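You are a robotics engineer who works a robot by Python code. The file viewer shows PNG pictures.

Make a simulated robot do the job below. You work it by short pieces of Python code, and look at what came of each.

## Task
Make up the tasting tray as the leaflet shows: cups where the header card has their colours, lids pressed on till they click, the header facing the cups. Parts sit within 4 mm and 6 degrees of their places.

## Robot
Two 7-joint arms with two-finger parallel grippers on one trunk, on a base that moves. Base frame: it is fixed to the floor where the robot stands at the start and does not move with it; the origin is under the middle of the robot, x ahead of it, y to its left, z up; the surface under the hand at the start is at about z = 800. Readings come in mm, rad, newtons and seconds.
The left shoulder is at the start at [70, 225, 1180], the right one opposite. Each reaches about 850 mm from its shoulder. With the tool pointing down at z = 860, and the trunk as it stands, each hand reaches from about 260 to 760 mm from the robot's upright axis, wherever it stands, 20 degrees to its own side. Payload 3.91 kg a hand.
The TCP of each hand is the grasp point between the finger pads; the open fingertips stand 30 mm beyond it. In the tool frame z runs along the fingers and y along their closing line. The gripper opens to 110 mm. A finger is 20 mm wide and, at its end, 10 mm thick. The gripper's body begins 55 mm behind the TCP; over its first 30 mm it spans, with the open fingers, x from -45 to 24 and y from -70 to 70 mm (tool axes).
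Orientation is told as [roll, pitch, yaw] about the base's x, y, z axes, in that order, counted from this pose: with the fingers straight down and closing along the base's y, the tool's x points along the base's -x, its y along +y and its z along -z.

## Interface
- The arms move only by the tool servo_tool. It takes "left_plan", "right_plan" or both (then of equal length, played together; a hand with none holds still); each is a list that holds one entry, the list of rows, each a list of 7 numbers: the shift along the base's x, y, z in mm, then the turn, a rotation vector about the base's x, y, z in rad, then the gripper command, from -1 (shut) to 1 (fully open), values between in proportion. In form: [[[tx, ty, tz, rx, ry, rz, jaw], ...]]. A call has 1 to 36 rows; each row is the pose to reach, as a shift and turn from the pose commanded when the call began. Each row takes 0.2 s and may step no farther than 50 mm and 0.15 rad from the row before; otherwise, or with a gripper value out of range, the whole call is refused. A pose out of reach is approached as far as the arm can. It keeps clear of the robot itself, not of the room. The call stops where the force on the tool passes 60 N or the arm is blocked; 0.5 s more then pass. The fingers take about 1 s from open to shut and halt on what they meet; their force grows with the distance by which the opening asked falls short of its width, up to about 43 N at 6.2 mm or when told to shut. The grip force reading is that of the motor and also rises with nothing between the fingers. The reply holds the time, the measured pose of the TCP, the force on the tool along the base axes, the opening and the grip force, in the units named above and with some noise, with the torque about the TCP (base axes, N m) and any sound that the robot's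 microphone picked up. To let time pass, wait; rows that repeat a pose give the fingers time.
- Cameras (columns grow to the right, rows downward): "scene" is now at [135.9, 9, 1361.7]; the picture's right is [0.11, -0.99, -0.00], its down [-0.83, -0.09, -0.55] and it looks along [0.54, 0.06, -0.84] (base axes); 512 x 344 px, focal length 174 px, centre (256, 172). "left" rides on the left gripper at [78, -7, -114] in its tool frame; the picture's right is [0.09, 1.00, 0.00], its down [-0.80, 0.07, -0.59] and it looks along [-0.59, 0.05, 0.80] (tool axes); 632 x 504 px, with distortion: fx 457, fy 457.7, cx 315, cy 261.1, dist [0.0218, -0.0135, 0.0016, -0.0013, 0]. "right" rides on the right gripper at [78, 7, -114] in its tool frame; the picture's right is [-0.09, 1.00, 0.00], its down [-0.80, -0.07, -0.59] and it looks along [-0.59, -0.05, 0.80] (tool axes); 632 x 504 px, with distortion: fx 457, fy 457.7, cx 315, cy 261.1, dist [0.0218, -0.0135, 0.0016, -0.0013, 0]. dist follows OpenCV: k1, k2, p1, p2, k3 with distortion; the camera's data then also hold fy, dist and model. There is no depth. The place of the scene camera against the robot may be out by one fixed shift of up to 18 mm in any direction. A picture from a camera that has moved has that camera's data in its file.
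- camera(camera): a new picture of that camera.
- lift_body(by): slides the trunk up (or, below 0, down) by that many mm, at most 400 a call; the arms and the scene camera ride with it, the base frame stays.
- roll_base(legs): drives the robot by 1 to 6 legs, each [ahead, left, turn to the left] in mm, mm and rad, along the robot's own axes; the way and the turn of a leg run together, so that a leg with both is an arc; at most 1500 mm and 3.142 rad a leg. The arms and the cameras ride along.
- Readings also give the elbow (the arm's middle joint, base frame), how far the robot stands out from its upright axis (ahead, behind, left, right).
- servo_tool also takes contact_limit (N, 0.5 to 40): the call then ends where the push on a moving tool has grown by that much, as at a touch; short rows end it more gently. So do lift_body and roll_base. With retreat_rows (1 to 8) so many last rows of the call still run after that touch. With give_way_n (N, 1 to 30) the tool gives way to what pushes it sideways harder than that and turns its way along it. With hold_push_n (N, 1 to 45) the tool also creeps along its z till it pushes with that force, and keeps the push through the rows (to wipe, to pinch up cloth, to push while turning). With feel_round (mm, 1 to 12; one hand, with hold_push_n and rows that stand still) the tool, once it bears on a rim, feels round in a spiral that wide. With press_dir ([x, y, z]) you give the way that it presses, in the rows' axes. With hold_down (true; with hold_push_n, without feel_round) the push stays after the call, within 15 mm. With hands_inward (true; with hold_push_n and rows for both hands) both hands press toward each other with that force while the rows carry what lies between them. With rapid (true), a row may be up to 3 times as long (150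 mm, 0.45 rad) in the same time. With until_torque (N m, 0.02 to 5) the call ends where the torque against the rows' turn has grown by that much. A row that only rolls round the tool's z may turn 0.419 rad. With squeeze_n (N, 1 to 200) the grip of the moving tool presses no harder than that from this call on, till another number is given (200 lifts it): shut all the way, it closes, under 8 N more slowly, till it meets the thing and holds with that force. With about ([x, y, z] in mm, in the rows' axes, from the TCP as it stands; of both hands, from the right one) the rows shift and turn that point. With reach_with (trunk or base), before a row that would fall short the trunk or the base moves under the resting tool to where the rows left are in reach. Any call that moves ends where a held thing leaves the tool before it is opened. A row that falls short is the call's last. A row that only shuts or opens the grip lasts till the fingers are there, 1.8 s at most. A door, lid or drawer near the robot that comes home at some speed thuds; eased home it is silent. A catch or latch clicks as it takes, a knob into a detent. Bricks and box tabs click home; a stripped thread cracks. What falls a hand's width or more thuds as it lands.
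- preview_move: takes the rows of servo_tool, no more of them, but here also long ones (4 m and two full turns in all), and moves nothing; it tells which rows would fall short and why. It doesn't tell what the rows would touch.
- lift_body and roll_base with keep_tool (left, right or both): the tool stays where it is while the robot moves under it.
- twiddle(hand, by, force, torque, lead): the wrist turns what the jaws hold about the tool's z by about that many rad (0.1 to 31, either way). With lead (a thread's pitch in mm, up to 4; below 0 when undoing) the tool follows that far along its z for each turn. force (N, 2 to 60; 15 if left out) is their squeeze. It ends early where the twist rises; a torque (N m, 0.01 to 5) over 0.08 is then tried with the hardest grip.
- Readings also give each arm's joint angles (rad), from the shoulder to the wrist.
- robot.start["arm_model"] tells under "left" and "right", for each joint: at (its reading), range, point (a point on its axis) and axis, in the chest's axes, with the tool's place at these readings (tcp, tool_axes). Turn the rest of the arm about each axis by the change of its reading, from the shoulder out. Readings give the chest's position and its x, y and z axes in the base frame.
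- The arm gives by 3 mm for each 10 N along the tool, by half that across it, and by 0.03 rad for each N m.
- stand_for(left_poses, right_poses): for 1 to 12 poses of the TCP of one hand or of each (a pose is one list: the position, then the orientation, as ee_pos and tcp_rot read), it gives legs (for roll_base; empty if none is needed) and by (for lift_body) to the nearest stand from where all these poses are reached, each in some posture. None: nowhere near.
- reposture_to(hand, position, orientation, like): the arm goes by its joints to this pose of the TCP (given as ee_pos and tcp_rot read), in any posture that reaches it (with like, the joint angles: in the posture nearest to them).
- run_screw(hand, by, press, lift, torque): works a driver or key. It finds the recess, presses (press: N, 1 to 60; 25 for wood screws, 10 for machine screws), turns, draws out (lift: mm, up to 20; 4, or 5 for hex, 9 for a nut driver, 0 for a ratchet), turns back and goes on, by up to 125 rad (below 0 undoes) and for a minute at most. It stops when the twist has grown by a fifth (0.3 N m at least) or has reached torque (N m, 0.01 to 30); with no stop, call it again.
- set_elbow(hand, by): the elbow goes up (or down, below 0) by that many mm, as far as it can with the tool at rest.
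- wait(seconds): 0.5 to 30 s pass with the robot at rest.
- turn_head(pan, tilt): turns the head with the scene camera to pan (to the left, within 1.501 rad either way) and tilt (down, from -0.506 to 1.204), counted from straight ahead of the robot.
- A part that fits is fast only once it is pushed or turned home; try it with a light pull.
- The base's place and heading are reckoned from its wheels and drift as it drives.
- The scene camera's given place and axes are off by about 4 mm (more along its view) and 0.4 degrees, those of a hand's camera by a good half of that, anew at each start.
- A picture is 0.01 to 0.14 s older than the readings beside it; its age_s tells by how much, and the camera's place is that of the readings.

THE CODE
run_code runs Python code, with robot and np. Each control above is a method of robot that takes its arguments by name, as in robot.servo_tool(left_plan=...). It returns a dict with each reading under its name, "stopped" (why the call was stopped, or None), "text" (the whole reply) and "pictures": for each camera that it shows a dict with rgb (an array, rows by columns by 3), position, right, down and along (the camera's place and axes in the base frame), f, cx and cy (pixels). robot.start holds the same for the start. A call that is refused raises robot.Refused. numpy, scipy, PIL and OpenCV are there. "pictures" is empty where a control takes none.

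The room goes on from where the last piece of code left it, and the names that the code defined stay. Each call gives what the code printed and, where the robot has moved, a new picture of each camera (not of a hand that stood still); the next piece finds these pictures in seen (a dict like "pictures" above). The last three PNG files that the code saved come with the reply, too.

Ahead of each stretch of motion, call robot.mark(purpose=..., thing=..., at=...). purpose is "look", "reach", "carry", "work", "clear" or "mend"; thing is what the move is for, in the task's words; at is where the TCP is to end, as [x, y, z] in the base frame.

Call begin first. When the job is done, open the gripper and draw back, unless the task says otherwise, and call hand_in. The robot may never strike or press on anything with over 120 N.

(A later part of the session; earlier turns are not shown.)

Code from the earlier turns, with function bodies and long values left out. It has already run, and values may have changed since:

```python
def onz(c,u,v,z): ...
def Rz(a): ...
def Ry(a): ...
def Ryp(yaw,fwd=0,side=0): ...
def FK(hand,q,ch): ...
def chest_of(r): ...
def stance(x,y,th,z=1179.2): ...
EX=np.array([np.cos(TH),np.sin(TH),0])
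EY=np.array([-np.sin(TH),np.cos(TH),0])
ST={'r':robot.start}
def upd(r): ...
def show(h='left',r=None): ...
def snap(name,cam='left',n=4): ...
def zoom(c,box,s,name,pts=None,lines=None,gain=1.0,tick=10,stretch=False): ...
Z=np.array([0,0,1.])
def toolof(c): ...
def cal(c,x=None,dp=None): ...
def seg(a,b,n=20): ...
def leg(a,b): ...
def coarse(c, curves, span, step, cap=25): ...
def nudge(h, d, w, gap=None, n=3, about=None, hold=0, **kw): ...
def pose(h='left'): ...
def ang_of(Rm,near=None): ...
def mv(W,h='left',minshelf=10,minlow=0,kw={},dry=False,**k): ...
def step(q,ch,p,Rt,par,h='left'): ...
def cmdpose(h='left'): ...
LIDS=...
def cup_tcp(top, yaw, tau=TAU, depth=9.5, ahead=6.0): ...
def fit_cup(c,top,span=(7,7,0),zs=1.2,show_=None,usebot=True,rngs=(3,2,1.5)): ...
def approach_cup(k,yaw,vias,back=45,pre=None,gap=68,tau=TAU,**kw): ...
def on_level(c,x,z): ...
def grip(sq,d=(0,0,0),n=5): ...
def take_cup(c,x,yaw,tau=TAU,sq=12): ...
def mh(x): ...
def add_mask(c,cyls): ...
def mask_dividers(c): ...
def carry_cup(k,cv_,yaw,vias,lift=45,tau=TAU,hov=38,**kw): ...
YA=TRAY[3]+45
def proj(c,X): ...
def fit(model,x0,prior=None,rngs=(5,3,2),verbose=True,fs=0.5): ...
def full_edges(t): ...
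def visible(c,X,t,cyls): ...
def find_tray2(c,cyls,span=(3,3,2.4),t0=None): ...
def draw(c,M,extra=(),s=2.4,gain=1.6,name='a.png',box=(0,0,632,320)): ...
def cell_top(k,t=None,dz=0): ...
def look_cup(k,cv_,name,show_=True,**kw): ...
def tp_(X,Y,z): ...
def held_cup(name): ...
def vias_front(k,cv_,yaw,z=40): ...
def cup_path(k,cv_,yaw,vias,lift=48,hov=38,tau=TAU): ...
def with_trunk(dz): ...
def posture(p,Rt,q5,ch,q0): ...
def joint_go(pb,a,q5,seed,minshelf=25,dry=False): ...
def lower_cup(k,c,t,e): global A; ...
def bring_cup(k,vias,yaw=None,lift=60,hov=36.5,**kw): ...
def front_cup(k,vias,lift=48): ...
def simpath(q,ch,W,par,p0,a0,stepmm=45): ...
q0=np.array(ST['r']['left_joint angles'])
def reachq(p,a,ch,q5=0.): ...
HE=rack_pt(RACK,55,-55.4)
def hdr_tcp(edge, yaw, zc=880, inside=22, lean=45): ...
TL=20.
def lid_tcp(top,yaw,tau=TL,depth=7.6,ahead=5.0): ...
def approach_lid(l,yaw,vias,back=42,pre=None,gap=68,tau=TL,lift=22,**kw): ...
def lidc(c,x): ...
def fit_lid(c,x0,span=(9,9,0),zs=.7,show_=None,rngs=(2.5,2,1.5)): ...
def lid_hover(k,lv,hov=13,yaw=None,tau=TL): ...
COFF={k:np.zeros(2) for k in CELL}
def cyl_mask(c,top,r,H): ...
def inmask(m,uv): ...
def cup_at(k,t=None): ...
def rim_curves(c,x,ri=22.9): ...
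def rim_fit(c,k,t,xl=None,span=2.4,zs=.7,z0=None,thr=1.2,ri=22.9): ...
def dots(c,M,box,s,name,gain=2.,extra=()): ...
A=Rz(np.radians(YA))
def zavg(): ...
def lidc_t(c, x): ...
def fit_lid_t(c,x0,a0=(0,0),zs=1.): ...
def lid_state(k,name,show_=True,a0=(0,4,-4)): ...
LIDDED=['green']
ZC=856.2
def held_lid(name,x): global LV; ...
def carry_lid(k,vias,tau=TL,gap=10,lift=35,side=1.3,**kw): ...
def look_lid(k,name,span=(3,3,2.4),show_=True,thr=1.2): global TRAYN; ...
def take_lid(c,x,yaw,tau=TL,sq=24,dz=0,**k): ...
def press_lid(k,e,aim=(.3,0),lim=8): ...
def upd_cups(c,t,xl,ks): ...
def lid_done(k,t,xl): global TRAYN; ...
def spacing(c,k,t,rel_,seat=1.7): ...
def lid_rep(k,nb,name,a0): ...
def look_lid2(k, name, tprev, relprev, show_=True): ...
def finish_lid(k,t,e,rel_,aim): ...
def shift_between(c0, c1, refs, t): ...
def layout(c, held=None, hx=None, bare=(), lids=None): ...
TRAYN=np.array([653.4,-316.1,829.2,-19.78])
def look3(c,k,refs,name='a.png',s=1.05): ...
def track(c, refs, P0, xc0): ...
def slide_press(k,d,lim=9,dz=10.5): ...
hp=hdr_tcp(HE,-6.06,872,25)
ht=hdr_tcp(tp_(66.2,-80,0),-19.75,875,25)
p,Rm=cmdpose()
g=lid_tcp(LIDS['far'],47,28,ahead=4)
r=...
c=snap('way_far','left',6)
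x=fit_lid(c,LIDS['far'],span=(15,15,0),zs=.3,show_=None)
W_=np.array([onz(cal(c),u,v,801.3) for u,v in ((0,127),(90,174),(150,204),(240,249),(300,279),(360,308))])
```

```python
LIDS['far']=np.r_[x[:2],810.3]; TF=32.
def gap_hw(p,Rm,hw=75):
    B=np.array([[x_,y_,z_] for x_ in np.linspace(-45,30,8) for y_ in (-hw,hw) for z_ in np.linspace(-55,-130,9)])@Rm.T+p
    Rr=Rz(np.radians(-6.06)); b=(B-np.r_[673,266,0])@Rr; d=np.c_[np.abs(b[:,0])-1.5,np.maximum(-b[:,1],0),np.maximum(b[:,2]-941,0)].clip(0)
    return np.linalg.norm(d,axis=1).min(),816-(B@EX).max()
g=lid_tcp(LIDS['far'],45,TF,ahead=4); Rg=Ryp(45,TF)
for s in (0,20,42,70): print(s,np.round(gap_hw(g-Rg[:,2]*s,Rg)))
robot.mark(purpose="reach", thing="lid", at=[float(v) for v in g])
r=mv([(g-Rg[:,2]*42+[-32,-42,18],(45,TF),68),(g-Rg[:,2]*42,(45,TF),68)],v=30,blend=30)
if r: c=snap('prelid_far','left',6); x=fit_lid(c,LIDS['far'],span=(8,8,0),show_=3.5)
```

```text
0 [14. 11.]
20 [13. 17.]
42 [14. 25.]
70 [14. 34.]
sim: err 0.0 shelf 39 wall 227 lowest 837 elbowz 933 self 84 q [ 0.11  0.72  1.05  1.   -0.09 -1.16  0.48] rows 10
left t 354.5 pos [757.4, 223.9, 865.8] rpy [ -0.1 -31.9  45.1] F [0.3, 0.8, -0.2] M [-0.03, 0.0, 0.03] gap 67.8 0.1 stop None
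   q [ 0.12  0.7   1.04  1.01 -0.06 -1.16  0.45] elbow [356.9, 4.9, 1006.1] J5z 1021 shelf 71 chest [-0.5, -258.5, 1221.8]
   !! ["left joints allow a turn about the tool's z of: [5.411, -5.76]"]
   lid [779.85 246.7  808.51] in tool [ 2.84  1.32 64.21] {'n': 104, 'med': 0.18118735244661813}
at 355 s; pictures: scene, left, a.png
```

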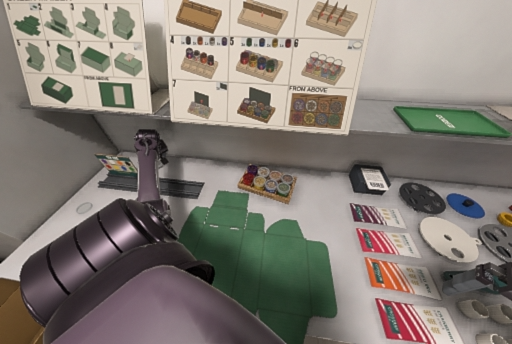

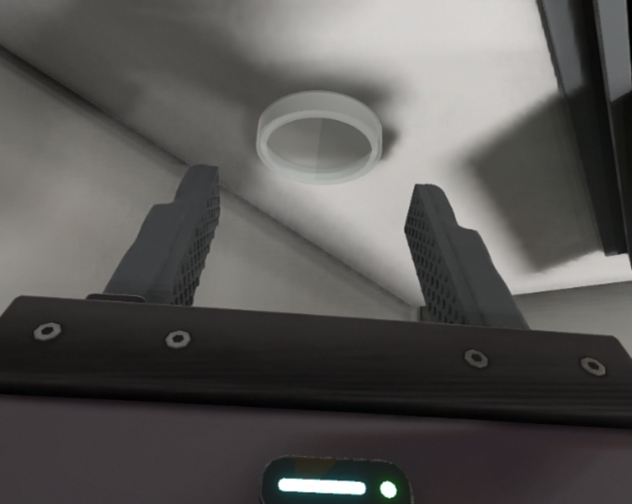

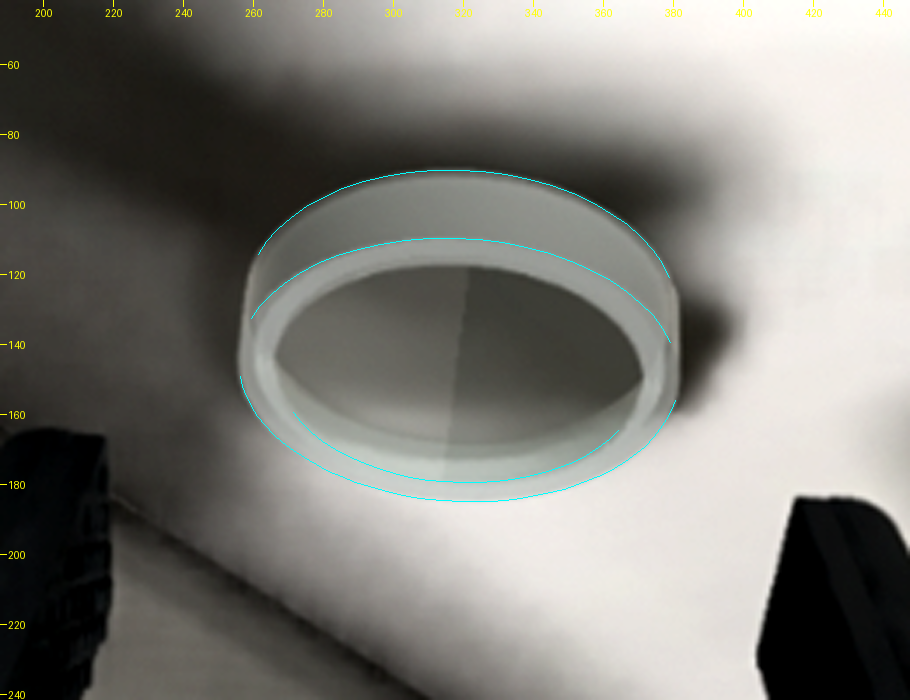

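```python
print(toolof(c)[0],pose()[0])
r=take_lid(c,x,45,tau=TF,dz=-.6,ahead=4.2)
if r and 50.5<r['left_finger_gap']<53.5:
    c=snap('heldlid_far','left',6); p,Rm=toolof(c); xh=fit_lid(c,np.r_[x[:2],809.8],span=(3,3,0),zs=1.5); xh=fit_lid_t(c,xh,a0=(0,),zs=1.5); LV=Rm.T@(xh[:3]-p)
    if abs(xh[3])<1.5:
        p,_=pose()
        r=carry_lid('red',[(p+[-45,-58,55],(45,TF)),(np.array([655,-20,902]),(34,TF))],tau=TF,side=0,gap=12,lift=22)
        if r: c=snap('hovlid_red','left',8)
```

```text
[758.56 223.39 864.51] [757.98 223.65 865.16]
sim: err 0.0 shelf 75 wall 212 lowest 801 elbowz 1006 self 155 q [ 0.18  0.78  1.    0.77 -0.06 -1.01  0.45] rows 6
left t 356.6 pos [770.4, 241.1, 834.7] rpy [ -0.3 -32.2  45.3] F [0.6, -0.1, -0.3] M [0.0, 0.01, 0.04] gap 63.0 0.1 stop None
   q [ 0.17  0.78  1.    0.78 -0.06 -1.02  0.45] elbow [374.3, 7.7, 1024.8] J5z 999 shelf 93 chest [-0.3, -258.3, 1221.8]
   !! ["left joints allow a turn about the tool's z of: [5.236, -5.236]"]
left t 357.9 pos [770.9, 241.2, 834.7] rpy [  0.  -32.1  45. ] F [-1.0, -0.3, 0.7] M [0.01, -0.03, -0.03] gap 51.9 25.7 stop None
   q [ 0.18  0.79  1.    0.77 -0.05 -1.02  0.45] elbow [377.2, 6.0, 1025.6] J5z 1000 shelf 92 chest [-0.7, -258.6, 1221.8]
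   !! ["left joints allow a turn about the tool's z of: [5.236, -5.236]"]
   lid [778.9  247.77 810.63] in tool [ 4.27  0.12 25.69] {'n': 92, 'med': 0.1776583789970425}
   lid [778.64 247.51 810.86  -0.26   0.39] in tool [ 4.47  0.13 25.3 ] {'n': 94, 'med': 0.14681164750011205}
sim: err 0.0 shelf 43 wall 210 lowest 811 elbowz 938 self 92 q [ 0.01  0.52  0.04  1.9   0.12 -1.69  1.04] rows 16
left t 362.2 pos [645.9, -237.1, 897.8] rpy [ -0.3 -31.9  25.3] F [0.0, 0.5, 0.1] M [0.0, -0.02, 0.01] gap 51.9 25.7 stop None
   q [ 0.    0.51  0.06  1.91  0.08 -1.69  1.07] elbow [306.5, -34.0, 957.4] J5z 1034 shelf 44 chest [0.2, -258.7, 1220.2]
   !! ["left joints allow a turn about the tool's z of: [0.873, -2.793]"]
at 362 s; pictures: scene, left
```

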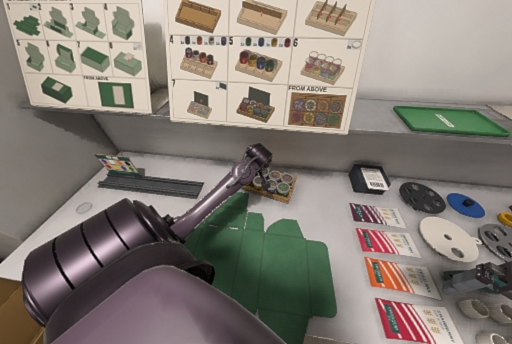

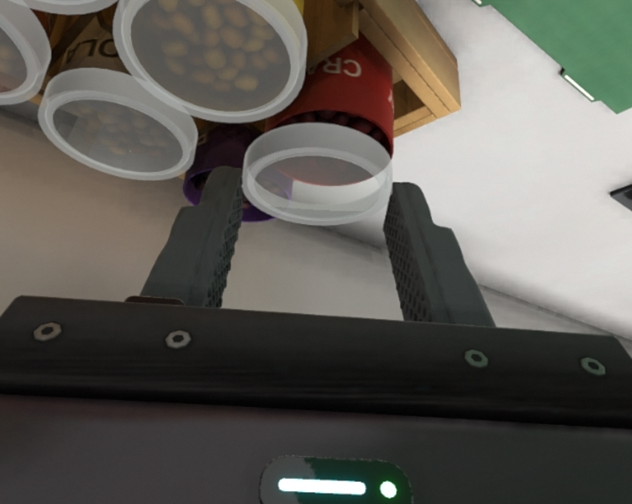

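```python
cur=[X for j in ('yellow','white') for X in lidc(c,cup_at(j,TRAYN)+Z*1.6)]
b=coarse(c,cur,(12,12,3),(.6,.6,1),cap=8); print(b)
TRAYN=TRAYN+[b[1],b[2],0,0]
e,P,xc,xl=look3(c,'red',['yellow','white'],s=2.0); print('FK gap',(pose()[0]+pose()[1]@LV)[2]-9.1-ZC)
```

```text
[ 7.07 -0.    3.   -2.  ]
   lid [ 654.85 -232.78  873.27   -0.22   -0.05] in tool [ 4.41  0.05 25.26] {'n': 81, 'med': 0.1571199146469203}
    yellow [ 634.49 -279.63  856.26] {'n': 52, 'med': 0.09239546303972357}
    white [ 690.72 -296.8   856.12] {'n': 87, 'med': 0.13160231463523486}
    free z -1.2 {'n': 68, 'med': 0.14314772703089884} | tied {'n': 65, 'med': 0.2312197704497337} 
    LID OFF [-2.16 -3.7   9.94] pitch -0.2 {'yellow': 55.1, 'white': 76.9} rel [ 0.08 -0.37]
FK gap 8.282830983787449
at 362 s; pictures: a.png
```

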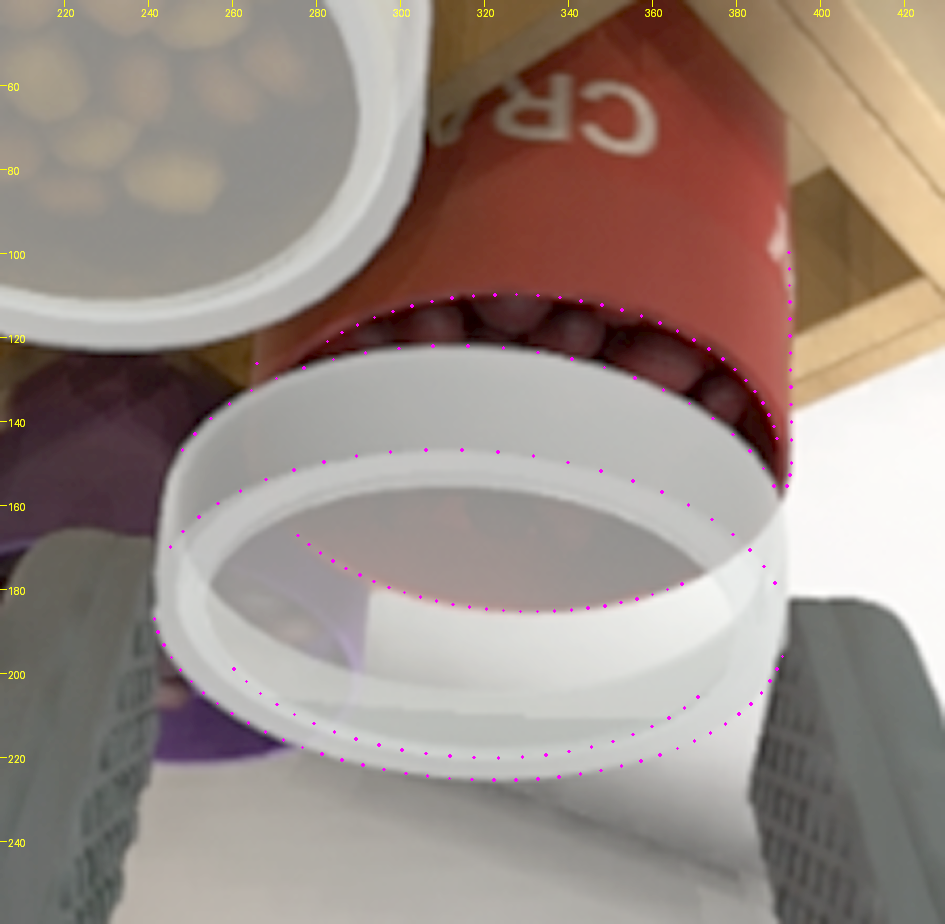

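```python
def two_step(k,refs,e,P,xc,aim=(0,0),f=1.):
    nudge('left',A@[f*(aim[0]-e[0]),f*(aim[1]-e[1]),4.6-e[2]],[0,0,0],n=3)
    c=snap('near_'+k,'left',8); e1,xl,xc1=track(c,refs,P,xc)
    e1=np.array([aim[0]+.65*(e1[0]-aim[0]),aim[1]+.65*(e1[1]-aim[1]),e1[2]])
    if np.hypot(*e1[:2])<2.5 and e1[2]>1.8: return press_lid(k,e1,aim=aim)
    print('check first'); return None,c,None,e1,xl
COFF['red']=np.array([0,-.4])
sn,c,t,e2,xl=two_step('red',['yellow','white'],e,P,xc,aim=(.1,.2),f=.92)
if sn: P,t_=layout(c,'red',xl,('purple',),lids=['white','yellow'])
elif sn is not None: e1,xl,xc1=track(c,['yellow','white'],P,xc)
```

```text
left t 363.2 pos [647.3, -230.8, 892.8] rpy [ -0.3 -31.9  25.2] F [0.5, -0.2, 0.6] M [-0.01, -0.02, 0.01] gap 51.9 25.5 stop None
   q [-0.01  0.51  0.07  1.91  0.08 -1.67  1.06] elbow [302.1, -32.3, 958.6] J5z 1030 shelf 49 chest [0.2, -258.7, 1220.2]
   !! ["left joints allow a turn about the tool's z of: [1.047, -2.793]"]
   lid [ 657.34 -228.47  869.25   -0.09   -0.08] in tool [ 4.36  0.05 25.31] {'n': 85, 'med': 0.2314325459775812}
   refs [[1.4, -0.9, 0.9], [1.4, -0.9, 0.9]] LID BOTTOM OFF [1.   0.55 5.03] pitch -0.1 roll -0.1
left t 365.0 pos [646.2, -232.3, 881.8] rpy [ -0.4 -32.2  25.2] F [0.0, 0.4, 4.8] M [0.1, -0.08, 0.0] gap 51.9 25.4 stop None
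   q [-0.02  0.51  0.06  1.88  0.09 -1.63  1.07] elbow [301.5, -30.7, 957.2] J5z 1021 shelf 60 chest [-1.0, -259.9, 1221.2]
   !! ["left joints allow a turn about the tool's z of: [1.571, -2.793]", 'heard: snap']
   SNAP
   lid [ 657.06 -228.73  857.95   -0.21   -0.54] in tool [ 4.52 -0.1  25.12] {'n': 75, 'med': 0.15846313754996644}
   tray [ 655.39 -312.77  828.34  -19.6     0.04   -0.07] {'n': 23, 'med': 0.22950338889672872} 
   lid top - cup top [-0.34 -0.89  2.61] pitch -0.2
    purple {'n': 20, 'med': 0.15932442225271842}
   z 858.0 {'white': [2.2, 1.2], 'yellow': [-2.6, -1.7], 'red': [0.8, -0.1], 'purple': [-0.9, 0.5]}
at 365 s; pictures: scene, left, a.png
```

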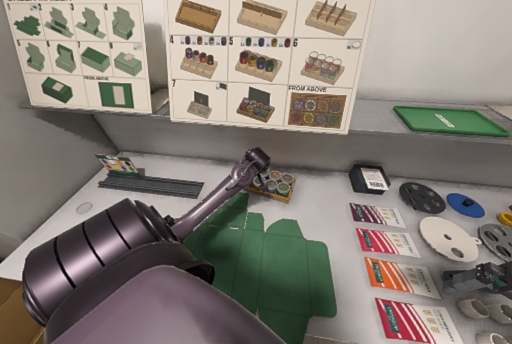

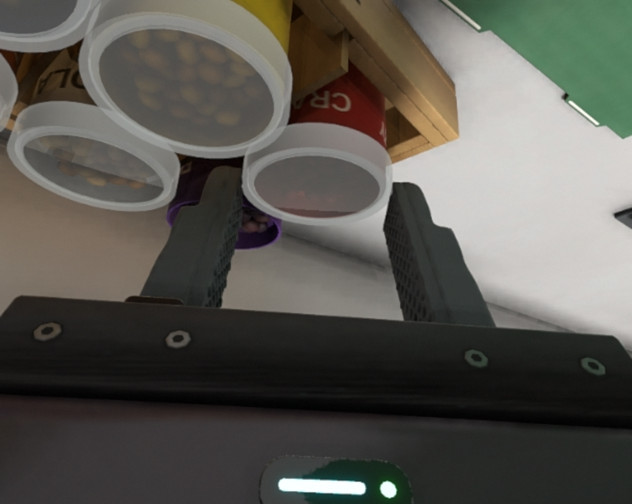

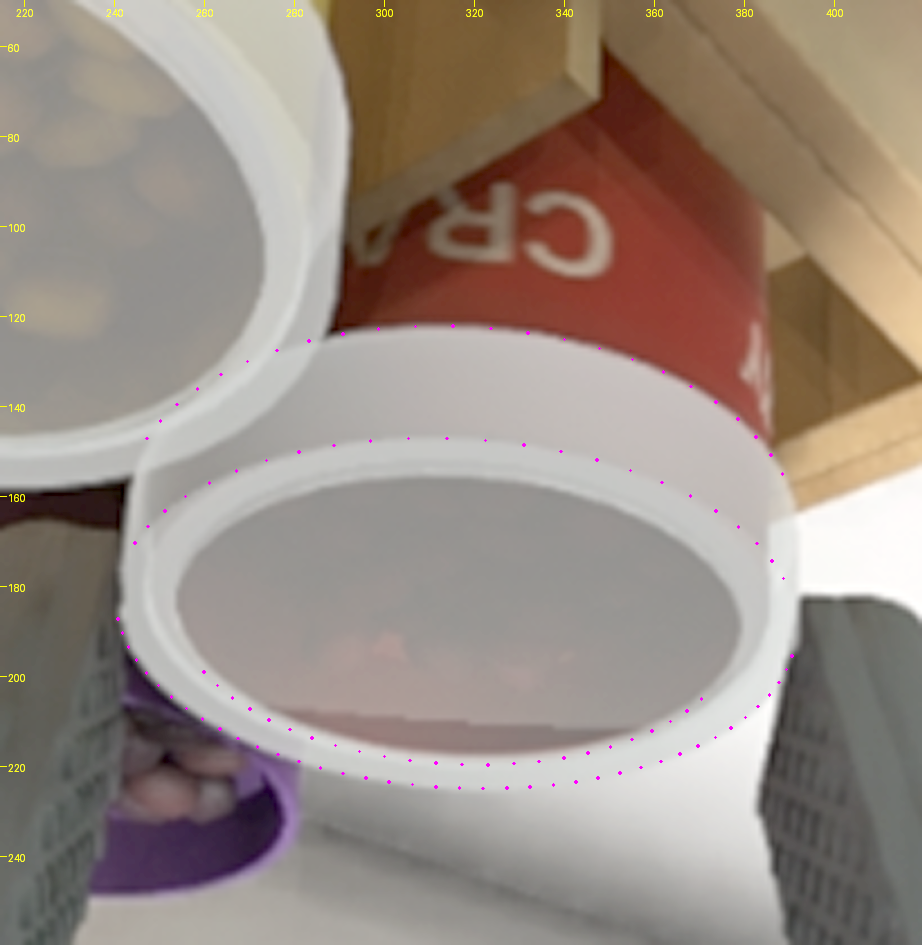

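```python
LIDDED.append('red'); robot.mark(purpose="clear", thing="lid on the red cup", at=[646,-232,905])
COFF.update(white=np.array([1.9,1.1]),yellow=np.array([-1.9,-1.5]),red=np.array([.6,-.1]),purple=np.array([.9,1.2])); TRAYN=np.array([654.3,-313.2,829.2,-19.72])
LIDS['L']=LIDS['L']+[0,3,0]
c=approach_lid('L',56,[(np.array([545,40,906]),(40,25),64)],pre=[57,57],lift=24,gap=72)
if c is not None: x=fit_lid(c,LIDS['L'],span=(14,14,0),show_=3.5)
```

```text
sim: err 0.0 shelf 40 wall 81 lowest 842 elbowz 921 self 40 q [-0.1   0.65  1.84  1.13  0.17 -1.44 -0.28] rows 22
left t 371.3 pos [494.1, 407.9, 869.5] rpy [  0.3 -19.8  55.9] F [0.0, 0.0, 0.6] M [-0.01, -0.01, 0.0] gap 71.4 0.2 stop None
   q [-0.13  0.64  1.85  1.14  0.04 -1.44 -0.16] elbow [294.8, 37.1, 996.5] J5z 1033 shelf 181 chest [-1.5, -257.5, 1221.0]
   !! ["left joints allow a turn about the tool's z of: [4.712, -5.236]"]
   lid [505.08 433.91 808.83] in tool [-5.9   4.26 65.35] {'n': 106, 'med': 0.1764669816331495}
at 371 s; pictures: scene, left, a.png
```

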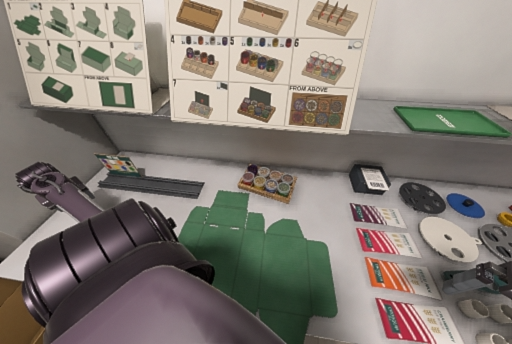

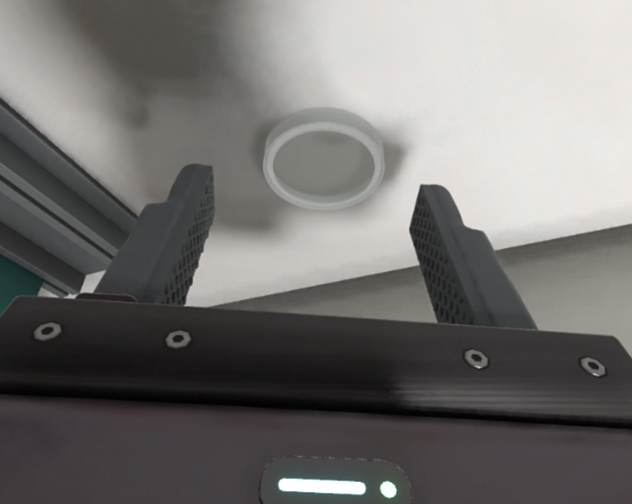

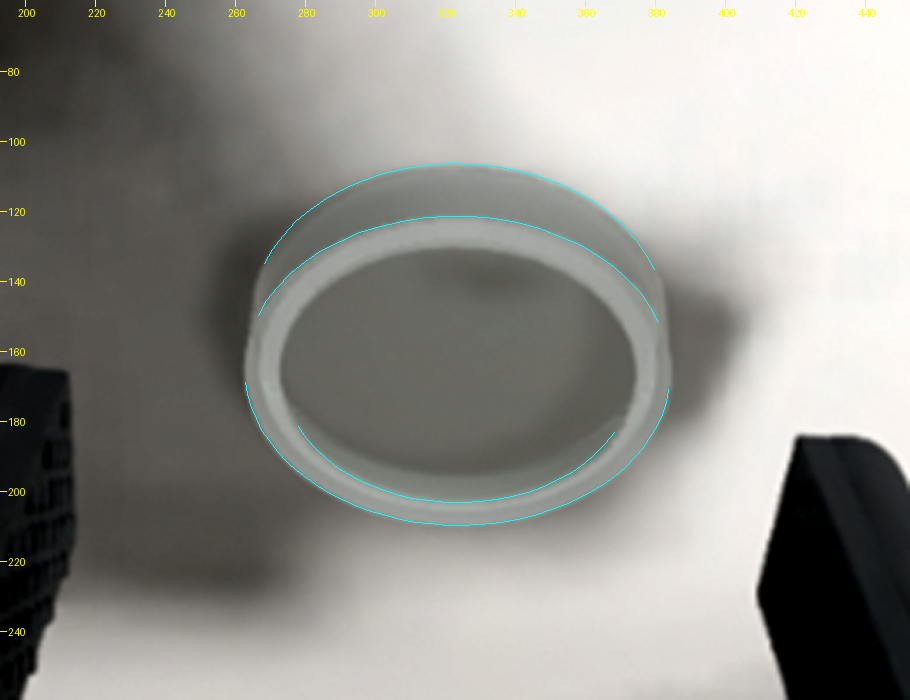

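```python
r=take_lid(c,x,56,dz=-1.2,ahead=4.6)
if r and 50.5<r['left_finger_gap']<53.5:
    c=snap('heldlid_L','left',6); p,Rm=toolof(c); xh=fit_lid(c,np.r_[x[:2],809.8],span=(3,3,0),zs=1.5); xh=fit_lid_t(c,xh,a0=(0,),zs=1.5); LV=Rm.T@(xh[:3]-p)
    if abs(xh[3])<1.5:
        r=carry_lid('purple',[(np.array([545,150,892]),(46,TL))],side=0,gap=12)
        if r:
            c=snap('hovlid_purple','left',8); e,P,xc,xl=look3(c,'purple',['white','red'],s=2.0); print('FK gap',(pose()[0]+pose()[1]@LV)[2]-9.1-ZC)
```

```text
sim: err 0.0 shelf 171 wall 59 lowest 800 elbowz 993 self 147 q [-0.15  0.72  1.89  0.91  0.06 -1.29 -0.19] rows 7
left t 375.0 pos [503.0, 429.7, 834.2] rpy [ -0.2 -20.   55.9] F [0.5, 0.1, -0.8] M [0.02, -0.04, 0.03] gap 62.0 0.0 stop None
   q [-0.15  0.72  1.89  0.92  0.03 -1.29 -0.17] elbow [304.4, 54.2, 1009.6] J5z 1009 shelf 192 chest [-1.4, -257.4, 1221.0]
   !! ["left joints allow a turn about the tool's z of: [4.712, -4.712]"]
left t 376.4 pos [504.5, 429.7, 833.2] rpy [  0.1 -19.8  55.8] F [0.5, -0.1, -0.4] M [0.02, 0.0, -0.01] gap 51.9 25.7 stop None
   q [-0.15  0.72  1.88  0.91  0.03 -1.29 -0.17] elbow [304.0, 53.3, 1012.6] J5z 1009 shelf 191 chest [-1.4, -257.4, 1221.0]
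   !! ["left joints allow a turn about the tool's z of: [4.712, -4.712]"]
   lid [506.59 432.81 809.77] in tool [ 3.62  0.11 24.33] {'n': 94, 'med': 0.1965147442499978}
   lid [506.31 432.35 810.31  -0.53   0.19] in tool [ 3.94  0.08 23.64] {'n': 94, 'med': 0.23091578034219015}
sim: err 0.0 shelf 17 wall 58 lowest 809 elbowz 924 self 62 q [ 0.3   0.39  0.13  1.59  0.29 -1.75  0.65] rows 22
left t 381.6 pos [702.1, -246.2, 900.6] rpy [ -0.1 -20.1  25.4] F [-0.9, -0.6, -0.6] M [-0.01, 0.04, 0.02] gap 51.9 25.1 stop None
   q [ 0.3   0.33  0.27  1.61 -0.19 -1.75  0.99] elbow [337.1, -122.4, 957.6] J5z 1055 shelf 18 chest [-1.3, -260.6, 1221.0]
   !! ["left joints allow a turn about the tool's z of: [0.698, -3.142]"]
   lid [ 706.72 -245.13  876.42    0.07    0.15] in tool [ 3.92  0.13 23.63] {'n': 86, 'med': 0.19112625982756476}
    white [ 690.97 -297.15  857.12] {'n': 61, 'med': 0.14893607991597857}
    red [ 657.42 -228.28  856.57] {'n': 72, 'med': 0.19019732047640897}
    free z -0.8 {'n': 61, 'med': 0.0966642916832729} | tied {'n': 60, 'med': 0.197496197875434} 
    LID OFF [-1.49  0.79 11.77] pitch 0.1 {'white': 54.7, 'red': 53.8} rel [0.48 1.58]
FK gap 11.418751735690307
at 382 s; pictures: scene, left, a.png
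```

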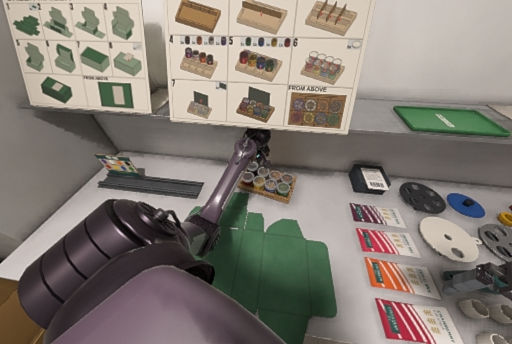

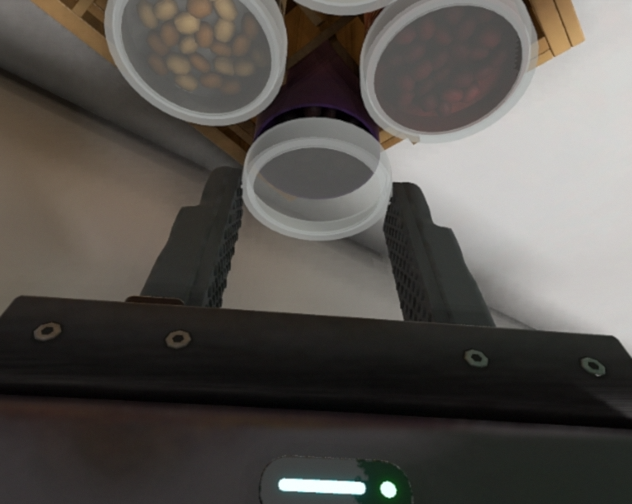

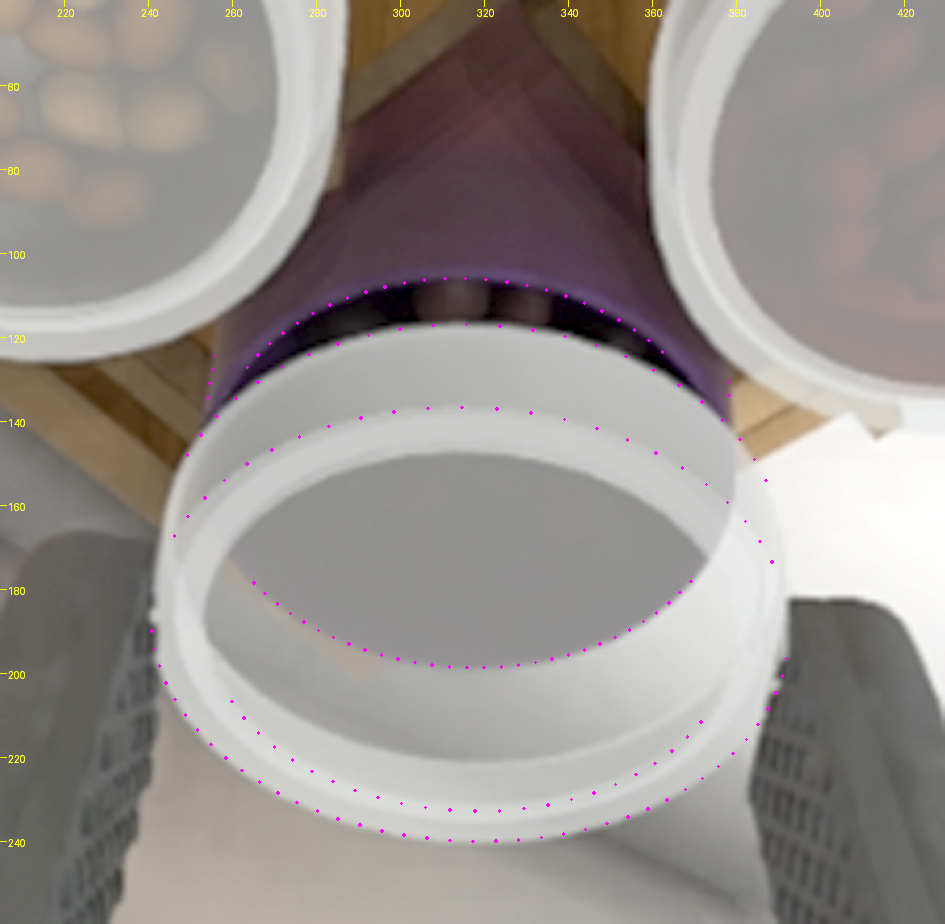

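```python
COFF['purple']=np.array([.5,1.5])
sn,c,t,e2,xl=two_step('purple',['white','red'],e,P,xc,aim=(.4,-.2),f=.85)
if sn: P,t_=layout(c,'purple',xl,(),lids=['white','red'])
elif sn is not None: e1,xl,xc1=track(c,['white','red'],P,xc)
```

```text
left t 382.7 pos [703.9, -248.3, 893.6] rpy [ -0.1 -20.1  25.6] F [-0.4, 0.5, -0.4] M [0.01, 0.03, -0.02] gap 51.9 25.7 stop None
   q [ 0.3   0.33  0.27  1.59 -0.18 -1.73  1.  ] elbow [338.9, -118.6, 956.6] J5z 1050 shelf 25 chest [-1.2, -260.6, 1221.0]
   !! ["left joints allow a turn about the tool's z of: [0.698, -3.142]"]
   lid [ 708.94 -245.8   869.78    0.29    0.17] in tool [ 3.88  0.1  23.64] {'n': 78, 'med': 0.13090187471918752}
   refs [[-0.4, -0.4, 0.5], [-0.1, -0.3, 0.4]] LID BOTTOM OFF [ 0.66 -0.55  4.69] pitch 0.3 roll 0.2
left t 384.4 pos [703.5, -246.4, 880.9] rpy [ -0.2 -20.3  25.7] F [-0.6, 1.0, 7.6] M [0.13, 0.02, -0.02] gap 51.9 25.1 stop None
   q [ 0.28  0.33  0.26  1.57 -0.18 -1.7   1.01] elbow [334.7, -118.0, 954.8] J5z 1040 shelf 37 chest [-0.9, -260.1, 1221.8]
   !! ["left joints allow a turn about the tool's z of: [0.873, -3.142]", 'heard: snap']
   SNAP
   lid [ 710.18 -243.9   856.62    0.22   -0.2 ] in tool [ 3.74  0.1  24.05] {'n': 89, 'med': 0.3786138792616839}
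   tray [ 654.35 -312.51  829.36  -19.97   -0.36   -0.3 ] {'n': 12, 'med': 0.2133119603886491} 
   lid top - cup top [ 1.83 -0.34  0.25] pitch 0.2
   z 856.7 {'white': [1.5, 0.7], 'red': [0.5, 0.0], 'purple': [1.0, 1.8]}
at 384 s; pictures: scene, left, a.png
```

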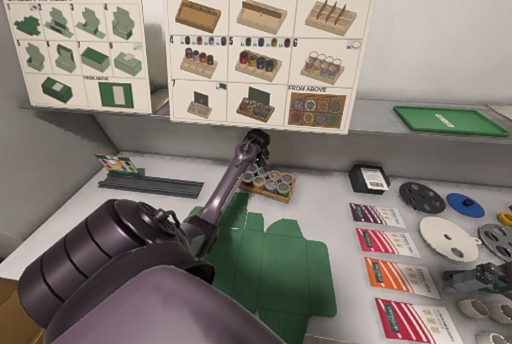

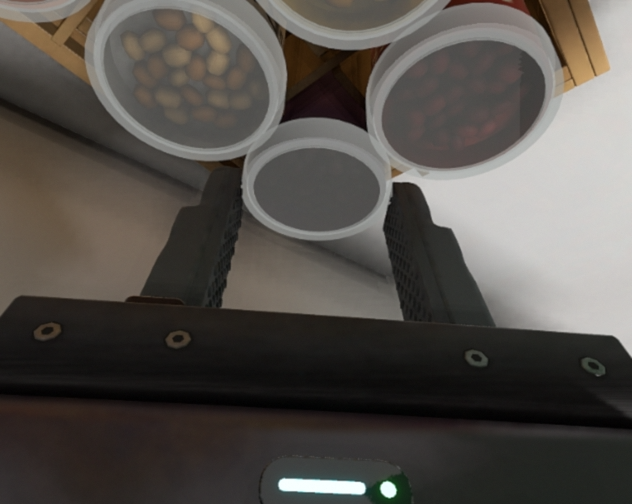

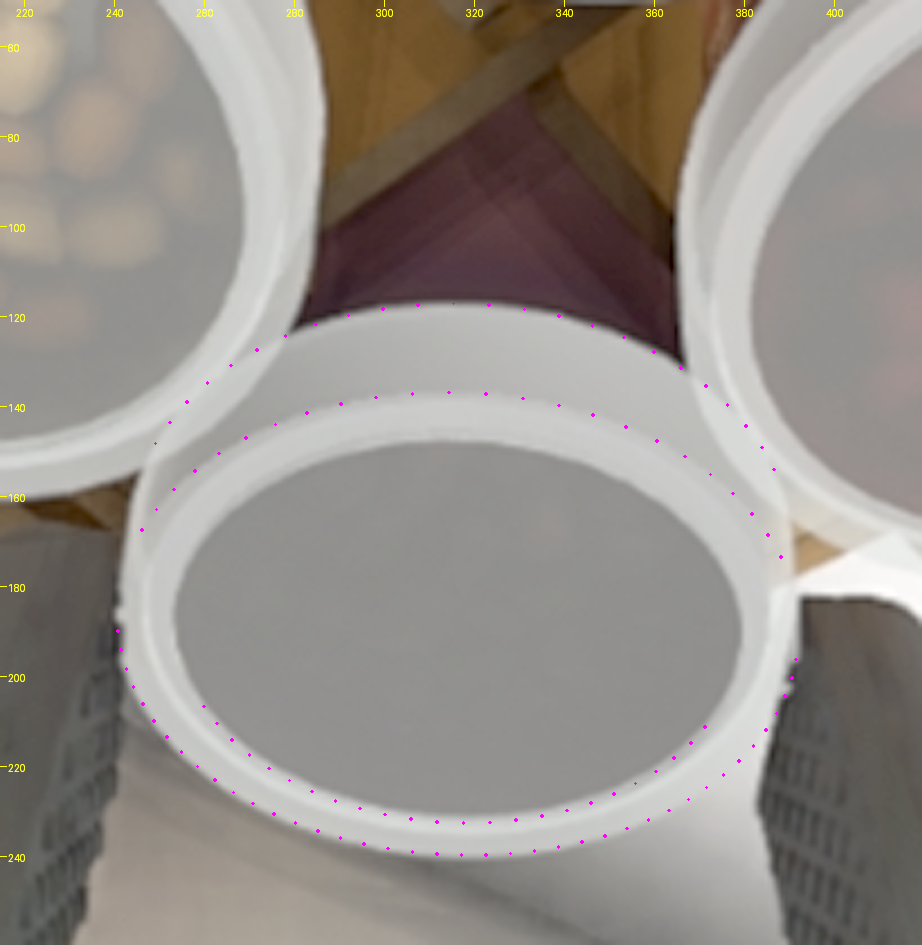

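```python
LIDDED.append('purple'); COFF['purple']=np.array([1.,1.6]); TRAY=np.array([654.6,-312.9,829.1,-19.75])
def Rlean(az,mag,yaw): return Rz(np.radians(az))@Ry(-np.radians(mag))@Rz(-np.radians(az))@Ryp(yaw,0)
def angs(az,mag,yaw): return tuple(ang_of(Rlean(az,mag,yaw),yaw))
print(np.abs(Rlean(84,45,-96)-Ryp(-96,-45)).max(),angs(50,30,-30))
HE2=HE+[0,3,0]; hp=hdr_tcp(HE2,-6.06,872,25); YR=Rz(np.radians(-6.06))[:,1]; hpre=hp-YR*52+Z*14
ht=hdr_tcp(tp_(66.2,-80,0),-19.75,875,25); YT=Rz(np.radians(-19.75))[:,1]; XT=Rz(np.radians(-19.75))[:,0]
p0,R0=pose(); q0=np.array(ST['r']['left_joint angles']); ch=chest_of(ST['r'])
W1=[(p0+Z*22,(25.5,20,0)),(np.array([630,-130,905]),angs(38,27,-8)),(np.array([610,30,912]),angs(60,37,-52)),(hpre-YR*45-[12,0,0],angs(80,44,-90)),(hpre,(-96.06,-45,0)),(hp,(-96.06,-45,0))]
for par in ((.3,.6),(.15,1.)):
    q1,o=simpath(q0,ch,W1,par,p0,(25.5,20)); print('to rack',o.round(),q1.round(2))
    for dz in (0,20,35,55):
        ch2=(ch[0]+Z*dz,ch[1]); q=q1
        for s in (.5,1): q=step(q,(ch[0]+Z*dz*s,ch[1]),hp+Z*32*s,Ryp(-96.06,-45),par)[0]
        W2=[(np.array([600,80,940]),(-98,-45)),(np.array([590,-200,942]),(-104,-45)),(ht+Z*60-XT*20,(-109.75,-47)),(ht+Z*30,(-109.75,-48)),(ht,(-109.75,-45))]
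        pp=hp+Z*32; aa=(-96.06,-45); s=''
        for w_ in W2:
            q,o=simpath(q,ch2,[w_],par,pp,aa); pp,aa=w_; s+=' | err %.0f sh %.0f q5 %.2f q6 %.2f'%(o[0],o[1],q[4],q[5])
        print(dz,s,q.round(2))
```

```text
1.1102230246251565e-16 (np.float64(-31.317796098953828), np.float64(4.980925321928864), np.float64(29.621651875195493))
to rack [  0.  18. 214. 850. 935.  83.] [-0.44  0.99  0.87  1.06 -0.8  -1.31 -0.98]
0  | err 0 sh 12 q5 -0.84 q6 -1.99 | err 115 sh 31 q5 -0.10 q6 -2.01 | err 125 sh 21 q5 0.10 q6 -2.01 | err 3 sh 33 q5 -0.00 q6 -2.01 | err 0 sh 53 q5 0.02 q6 -1.95 [ 0.96  0.26 -0.69  0.75  0.02 -1.95 -1.12]
20  | err 0 sh 9 q5 -0.86 q6 -1.94 | err 98 sh 30 q5 0.16 q6 -2.01 | err 104 sh 10 q5 -0.07 q6 -2.01 | err 0 sh 26 q5 -0.07 q6 -1.98 | err 0 sh 47 q5 -0.05 q6 -1.90 [ 0.95  0.24 -0.67  0.69 -0.05 -1.9  -1.04]
35  | err 0 sh 6 q5 -0.86 q6 -1.91 | err 87 sh 30 q5 0.11 q6 -2.01 | err 94 sh 5 q5 -0.09 q6 -2.01 | err 0 sh 23 q5 -0.09 q6 -1.94 | err 0 sh 42 q5 -0.07 q6 -1.85 [ 0.96  0.22 -0.67  0.63 -0.07 -1.85 -1.01]
55  | err 0 sh 4 q5 -0.87 q6 -1.86 | err 71 sh 29 q5 0.10 q6 -2.01 | err 76 sh 2 q5 -0.00 q6 -2.01 | err 0 sh 21 q5 -0.00 q6 -1.88 | err 0 sh 36 q5 0.01 q6 -1.79 [ 0.97  0.18 -0.71  0.53  0.01 -1.79 -1.06]
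to rack [  0.  18. 214. 850. 936.  84.] [-0.4   0.92  0.9   1.11 -0.57 -1.37 -1.23]
0  | err 0 sh 29 q5 -0.54 q6 -1.94 | err 115 sh 31 q5 -0.10 q6 -2.01 | err 125 sh 21 q5 0.10 q6 -2.01 | err 4 sh 33 q5 -0.00 q6 -2.01 | err 0 sh 53 q5 0.02 q6 -1.95 [ 0.96  0.26 -0.69  0.75  0.02 -1.95 -1.12]
20  | err 0 sh 28 q5 -0.54 q6 -1.90 | err 99 sh 30 q5 0.13 q6 -2.01 | err 106 sh 10 q5 -0.07 q6 -2.01 | err 0 sh 27 q5 -0.06 q6 -1.98 | err 0 sh 47 q5 -0.04 q6 -1.90 [ 0.95  0.24 -0.68  0.69 -0.04 -1.9  -1.05]
35  | err 0 sh 25 q5 -0.53 q6 -1.87 | err 87 sh 30 q5 -0.10 q6 -2.01 | err 94 sh 12 q5 0.10 q6 -2.01 | err 0 sh 30 q5 0.10 q6 -1.94 | err 0 sh 48 q5 0.11 q6 -1.85 [ 0.96  0.21 -0.73  0.62  0.11 -1.85 -1.16]
55  | err 0 sh 22 q5 -0.53 q6 -1.82 | err 71 sh 29 q5 0.10 q6 -2.01 | err 76 sh 2 q5 -0.00 q6 -2.01 | err 0 sh 21 q5 0.00 q6 -1.88 | err 0 sh 36 q5 0.01 q6 -1.79 [ 0.97  0.18 -0.71  0.53  0.01 -1.79 -1.06]
at 384 s; pictures: none, as the robot has not moved
```

```python
hp=hdr_tcp(HE2,-6.06,850,22); ht=hdr_tcp(tp_(66.2,-80,0),-19.75,853,22); print(hp,ht,hp@EX,ht@EX)
hpre=hp-YR*50+Z*16; W1=[(p0+Z*22,(25.5,20,0)),(np.array([630,-130,905]),angs(38,27,-8)),(np.array([610,30,905]),angs(60,37,-52)),(hpre-YR*45-[12,0,-4],angs(80,44,-90)),(hpre,(-96.06,-45,0)),(hp,(-96.06,-45,0))]
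par=(.2,.8); q1,o=simpath(q0,ch,W1,par,p0,(25.5,20)); print(o.round(),q1.round(2))
for dz in (0,35,70,100):
  for xq,yw,ln in ((700,-100,45),(715,-112,45),(700,-125,45),(700,-112,38)):
    ch2=(ch[0]+Z*dz,ch[1]); q=q1
    for s in (.5,1): q=step(q,(ch[0]+Z*dz*s,ch[1]),hp+Z*32*s,Ryp(-96.06,-45),par)[0]
    W2=[(EX*(xq-30)+EY*180+Z*915,(-98,-45))]+[(EX*xq+EY*y_+Z*937,(yw,-ln)) for y_ in (50,-50,-150,-250)]+[(ht+Z*56,(-109.75,-47)),(ht+Z*28,(-109.75,-48)),(ht,(-109.75,-45))]
    pp=hp+Z*32; aa=(-96.06,-45); s=''
    for w_ in W2:
        q,o=simpath(q,ch2,[w_],par,pp,aa); pp,aa=w_; s+=' |e%.0f s%.0f %.2f'%(o[0],o[1],q[5])
    print(dz,xq,yw,ln,s,'q4 %.2f q5 %.2f'%(q[3],q[4]))
```

```text
[674.   275.82 877.58] [ 692.77 -402.5   880.58] 636.5995586167564 735.5514546663205
[  0.  18. 217. 843. 935.  84.] [-0.42  0.96  0.82  1.05 -0.68 -1.3  -1.05]
0 700 -100 45  |e0 s23 -1.78 |e0 s19 -2.00 |e37 s30 -2.01 |e74 s45 -2.01 |e82 s48 -2.01 |e37 s28 -2.01 |e0 s52 -1.96 |e0 s71 -1.89 q4 0.67 q5 0.03
0 715 -112 45  |e0 s21 -1.76 |e0 s14 -1.86 |e0 s16 -2.00 |e25 s29 -2.01 |e40 s40 -2.01 |e26 s28 -2.01 |e0 s52 -1.96 |e0 s71 -1.89 q4 0.67 q5 0.03
0 700 -125 45  |e0 s23 -1.78 |e0 s16 -1.73 |e0 s18 -1.89 |e0 s22 -2.01 |e17 s29 -2.01 |e23 s28 -2.01 |e0 s52 -1.96 |e0 s71 -1.89 q4 0.67 q5 0.03
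0 700 -112 38  |e0 s23 -1.78 |e0 s10 -1.89 |e0 s12 -2.01 |e29 s15 -2.01 |e44 s27 -2.01 |e32 s28 -2.01 |e0 s52 -1.96 |e0 s71 -1.89 q4 0.67 q5 0.03
35 700 -100 45  |e0 s16 -1.70 |e0 s11 -1.93 |e9 s13 -2.01 |e44 s34 -2.01 |e50 s34 -2.01 |e13 s20 -1.95 |e0 s41 -1.87 |e0 s55 -1.78 q4 0.51 q5 -0.01
35 715 -112 45  |e0 s14 -1.68 |e0 s5 -1.79 |e0 s8 -1.93 |e0 s14 -2.01 |e11 s29 -2.01 |e0 s21 -1.95 |e0 s42 -1.87 |e0 s56 -1.78 q4 0.51 q5 0.02
35 700 -125 45  |e0 s16 -1.70 |e0 s6 -1.65 |e0 s8 -1.82 |e0 s13 -1.94 |e0 s16 -2.00 |e0 s12 -1.95 |e0 s33 -1.86 |e0 s47 -1.77 q4 0.49 q5 -0.20
35 700 -112 38  |e0 s16 -1.70 |e0 s1 -1.81 |e0 s3 -1.94 |e0 s8 -2.01 |e16 s16 -2.01 |e4 s21 -1.95 |e0 s42 -1.87 |e0 s55 -1.78 q4 0.51 q5 0.01
70 700 -100 45  |e0 s11 -1.61 |e0 s3 -1.85 |e0 s6 -1.98 |e14 s13 -2.01 |e20 s23 -2.01 |e0 s12 -1.85 |e0 s25 -1.73 |e2 s27 -1.56 q4 0.12 q5 0.00
70 715 -112 45  |e0 s9 -1.59 |e0 s-3 -1.70 |e0 s-0 -1.86 |e0 s6 -1.95 |e0 s8 -1.97 |e0 s-1 -1.84 |e0 s14 -1.71 |e2 s27 -1.56 q4 0.12 q5 0.00
70 700 -125 45  |e0 s11 -1.61 |e0 s-5 -1.56 |e0 s-2 -1.74 |e0 s4 -1.87 |e0 s8 -1.93 |e0 s-0 -1.84 |e0 s14 -1.71 |e2 s27 -1.56 q4 0.12 q5 0.00
70 700 -112 38  |e0 s11 -1.61 |e0 s-9 -1.72 |e0 s-6 -1.86 |e0 s-0 -1.95 |e0 s1 -1.98 |e0 s-1 -1.84 |e0 s13 -1.71 |e2 s27 -1.56 q4 0.12 q5 0.00
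100 700 -100 45  |e0 s7 -1.54 |e0 s-2 -1.78 |e0 s0 -1.91 |e0 s6 -1.99 |e0 s5 -1.99 |e0 s-15 -1.71 |e10 s7 -1.55 |e18 s24 -1.58 q4 0.23 q5 0.00
100 715 -112 45  |e0 s6 -1.52 |e0 s-8 -1.63 |e0 s-5 -1.78 |e0 s1 -1.88 |e0 s2 -1.90 |e0 s-14 -1.71 |e10 s7 -1.55 |e18 s24 -1.58 q4 0.23 q5 0.00
100 700 -125 45  |e0 s7 -1.54 |e0 s-11 -1.49 |e0 s-9 -1.67 |e0 s-3 -1.80 |e0 s1 -1.86 |e0 s-15 -1.71 |e10 s7 -1.55 |e18 s24 -1.58 q4 0.23 q5 0.00
100 700 -112 38  |e0 s7 -1.54 |e0 s-16 -1.64 |e0 s-13 -1.79 |e0 s-7 -1.88 |e0 s-5 -1.91 |e0 s-16 -1.70 |e10 s7 -1.55 |e18 s24 -1.58 q4 0.23 q5 0.00
at 384 s; pictures: none, as the robot has not moved
```

```python
def card_pts(p,Rm,cv):
    return p+cv@Rm.T
Rh=Ryp(-96.06,-45); CVH=(np.array([np.r_[HE2[:2],806],np.r_[HE2[:2],806]+YR*160,np.r_[HE2[:2],941],np.r_[HE2[:2],941]+YR*160])-hp)@Rh
for par in ((.3,.6),(.15,1.)):
 q1,o=simpath(q0,ch,W1,par,p0,(25.5,20))
 for D_ in ((-60,-150),(-90,-150),(-100,-200),(-70,-240)):
  for dz in (0,30,55):
    q=q1
    for s in (.5,1): q=step(q,(ch[0]+Z*dz*s,ch[1]),hp+Z*32*s,Rh,par)[0]
    D3=np.r_[D_,0]; ch2=(ch[0]+Z*dz+D3,ch[1]); pp=hp+Z*32+D3; aa=(-96.06,-45); s=''
    W2=[(EX*690+EY*20+Z*915,(-108,-45)),(EX*705+EY*-80+Z*937,(-114,-45)),(EX*720+EY*-200+Z*937,(-114,-45)),(ht+Z*56,(-109.75,-47)),(ht+Z*28,(-109.75,-48)),(ht,(-109.75,-45))]
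    for w_ in W2:
        q,o=simpath(q,ch2,[w_],par,pp,aa); pp,aa=w_; s+=' |e%.0f s%.0f %.2f'%(o[0],o[1],q[5])
    print(D_,dz,s,'q4 %.2f q5 %.2f'%(q[3],q[4]))
```

```text
(-60, -150) 0  |e0 s11 -1.56 |e0 s1 -1.75 |e0 s4 -1.90 |e0 s11 -1.97 |e0 s38 -1.90 |e0 s57 -1.83 q4 0.89 q5 -0.50
(-60, -150) 30  |e0 s6 -1.49 |e0 s-6 -1.67 |e0 s-2 -1.83 |e0 s5 -1.90 |e0 s32 -1.83 |e0 s50 -1.75 q4 0.80 q5 -0.50
(-60, -150) 55  |e0 s4 -1.43 |e0 s-9 -1.61 |e0 s-6 -1.77 |e0 s1 -1.84 |e0 s28 -1.76 |e0 s44 -1.67 q4 0.71 q5 -0.46
(-90, -150) 0  |e0 s10 -1.49 |e0 s-3 -1.66 |e0 s-0 -1.81 |e0 s6 -1.85 |e0 s32 -1.78 |e0 s50 -1.70 q4 0.65 q5 -0.49
(-90, -150) 30  |e0 s7 -1.42 |e0 s-7 -1.59 |e0 s-4 -1.74 |e0 s2 -1.78 |e0 s28 -1.70 |e0 s45 -1.61 q4 0.54 q5 -0.41
(-90, -150) 55  |e0 s6 -1.37 |e0 s-9 -1.54 |e0 s-6 -1.68 |e0 s-1 -1.71 |e0 s25 -1.63 |e0 s38 -1.52 q4 0.41 q5 -0.30
(-100, -200) 0  |e0 s8 -1.35 |e0 s-7 -1.55 |e0 s-4 -1.73 |e0 s4 -1.82 |e0 s32 -1.76 |e0 s51 -1.68 q4 0.74 q5 -0.49
(-100, -200) 30  |e0 s6 -1.29 |e0 s-10 -1.48 |e0 s-7 -1.66 |e0 s1 -1.76 |e0 s29 -1.69 |e0 s47 -1.60 q4 0.65 q5 -0.41
(-100, -200) 55  |e0 s5 -1.25 |e0 s-11 -1.43 |e0 s-8 -1.61 |e0 s-1 -1.70 |e0 s27 -1.62 |e0 s43 -1.53 q4 0.55 q5 -0.32
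(-70, -240) 0  |e0 s2 -1.31 |e0 s-10 -1.53 |e0 s-5 -1.77 |e0 s6 -1.92 |e0 s36 -1.86 |e0 s55 -1.78 q4 1.04 q5 -0.59
(-70, -240) 30  |e0 s0 -1.25 |e0 s-14 -1.46 |e0 s-10 -1.69 |e0 s1 -1.85 |e0 s31 -1.79 |e0 s49 -1.71 q4 0.96 q5 -0.56
(-70, -240) 55  |e0 s-1 -1.20 |e0 s-16 -1.41 |e0 s-13 -1.63 |e0 s-2 -1.79 |e0 s28 -1.72 |e0 s46 -1.64 q4 0.90 q5 -0.50
(-60, -150) 0  |e0 s27 -1.58 |e0 s14 -1.73 |e0 s15 -1.87 |e0 s19 -1.95 |e0 s45 -1.90 |e0 s64 -1.83 q4 0.93 q5 -0.28
(-60, -150) 30  |e0 s21 -1.52 |e0 s7 -1.67 |e0 s9 -1.81 |e0 s13 -1.89 |e0 s39 -1.83 |e0 s58 -1.75 q4 0.84 q5 -0.28
(-60, -150) 55  |e0 s16 -1.46 |e0 s1 -1.61 |e0 s4 -1.76 |e0 s8 -1.84 |e0 s35 -1.77 |e0 s52 -1.69 q4 0.75 q5 -0.27
(-90, -150) 0  |e0 s25 -1.52 |e0 s10 -1.67 |e0 s11 -1.80 |e0 s15 -1.85 |e0 s40 -1.79 |e0 s59 -1.72 q4 0.71 q5 -0.26
(-90, -150) 30  |e0 s19 -1.46 |e0 s4 -1.60 |e0 s5 -1.74 |e0 s9 -1.79 |e0 s35 -1.71 |e0 s53 -1.63 q4 0.59 q5 -0.24
(-90, -150) 55  |e0 s15 -1.40 |e0 s-1 -1.55 |e0 s0 -1.68 |e0 s5 -1.72 |e0 s31 -1.64 |e0 s44 -1.54 q4 0.45 q5 -0.20
(-100, -200) 0  |e0 s21 -1.40 |e0 s6 -1.57 |e0 s8 -1.73 |e0 s13 -1.82 |e0 s40 -1.77 |e0 s59 -1.70 q4 0.79 q5 -0.29
(-100, -200) 30  |e0 s16 -1.33 |e0 s0 -1.50 |e0 s2 -1.67 |e0 s8 -1.76 |e0 s35 -1.69 |e0 s54 -1.62 q4 0.69 q5 -0.27
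(-100, -200) 55  |e0 s14 -1.28 |e0 s-3 -1.45 |e0 s-2 -1.61 |e0 s4 -1.70 |e0 s32 -1.63 |e0 s49 -1.54 q4 0.58 q5 -0.22
(-70, -240) 0  |e0 s19 -1.37 |e0 s7 -1.56 |e0 s9 -1.75 |e0 s16 -1.90 |e0 s45 -1.85 |e0 s64 -1.78 q4 1.08 q5 -0.33
(-70, -240) 30  |e0 s14 -1.31 |e0 s0 -1.49 |e0 s3 -1.69 |e0 s10 -1.84 |e0 s39 -1.78 |e0 s58 -1.71 q4 1.01 q5 -0.33
(-70, -240) 55  |e0 s11 -1.25 |e0 s-5 -1.44 |e0 s-2 -1.64 |e0 s5 -1.79 |e0 s35 -1.73 |e0 s53 -1.65 q4 0.93 q5 -0.32
at 384 s; pictures: none, as the robot has not moved
```

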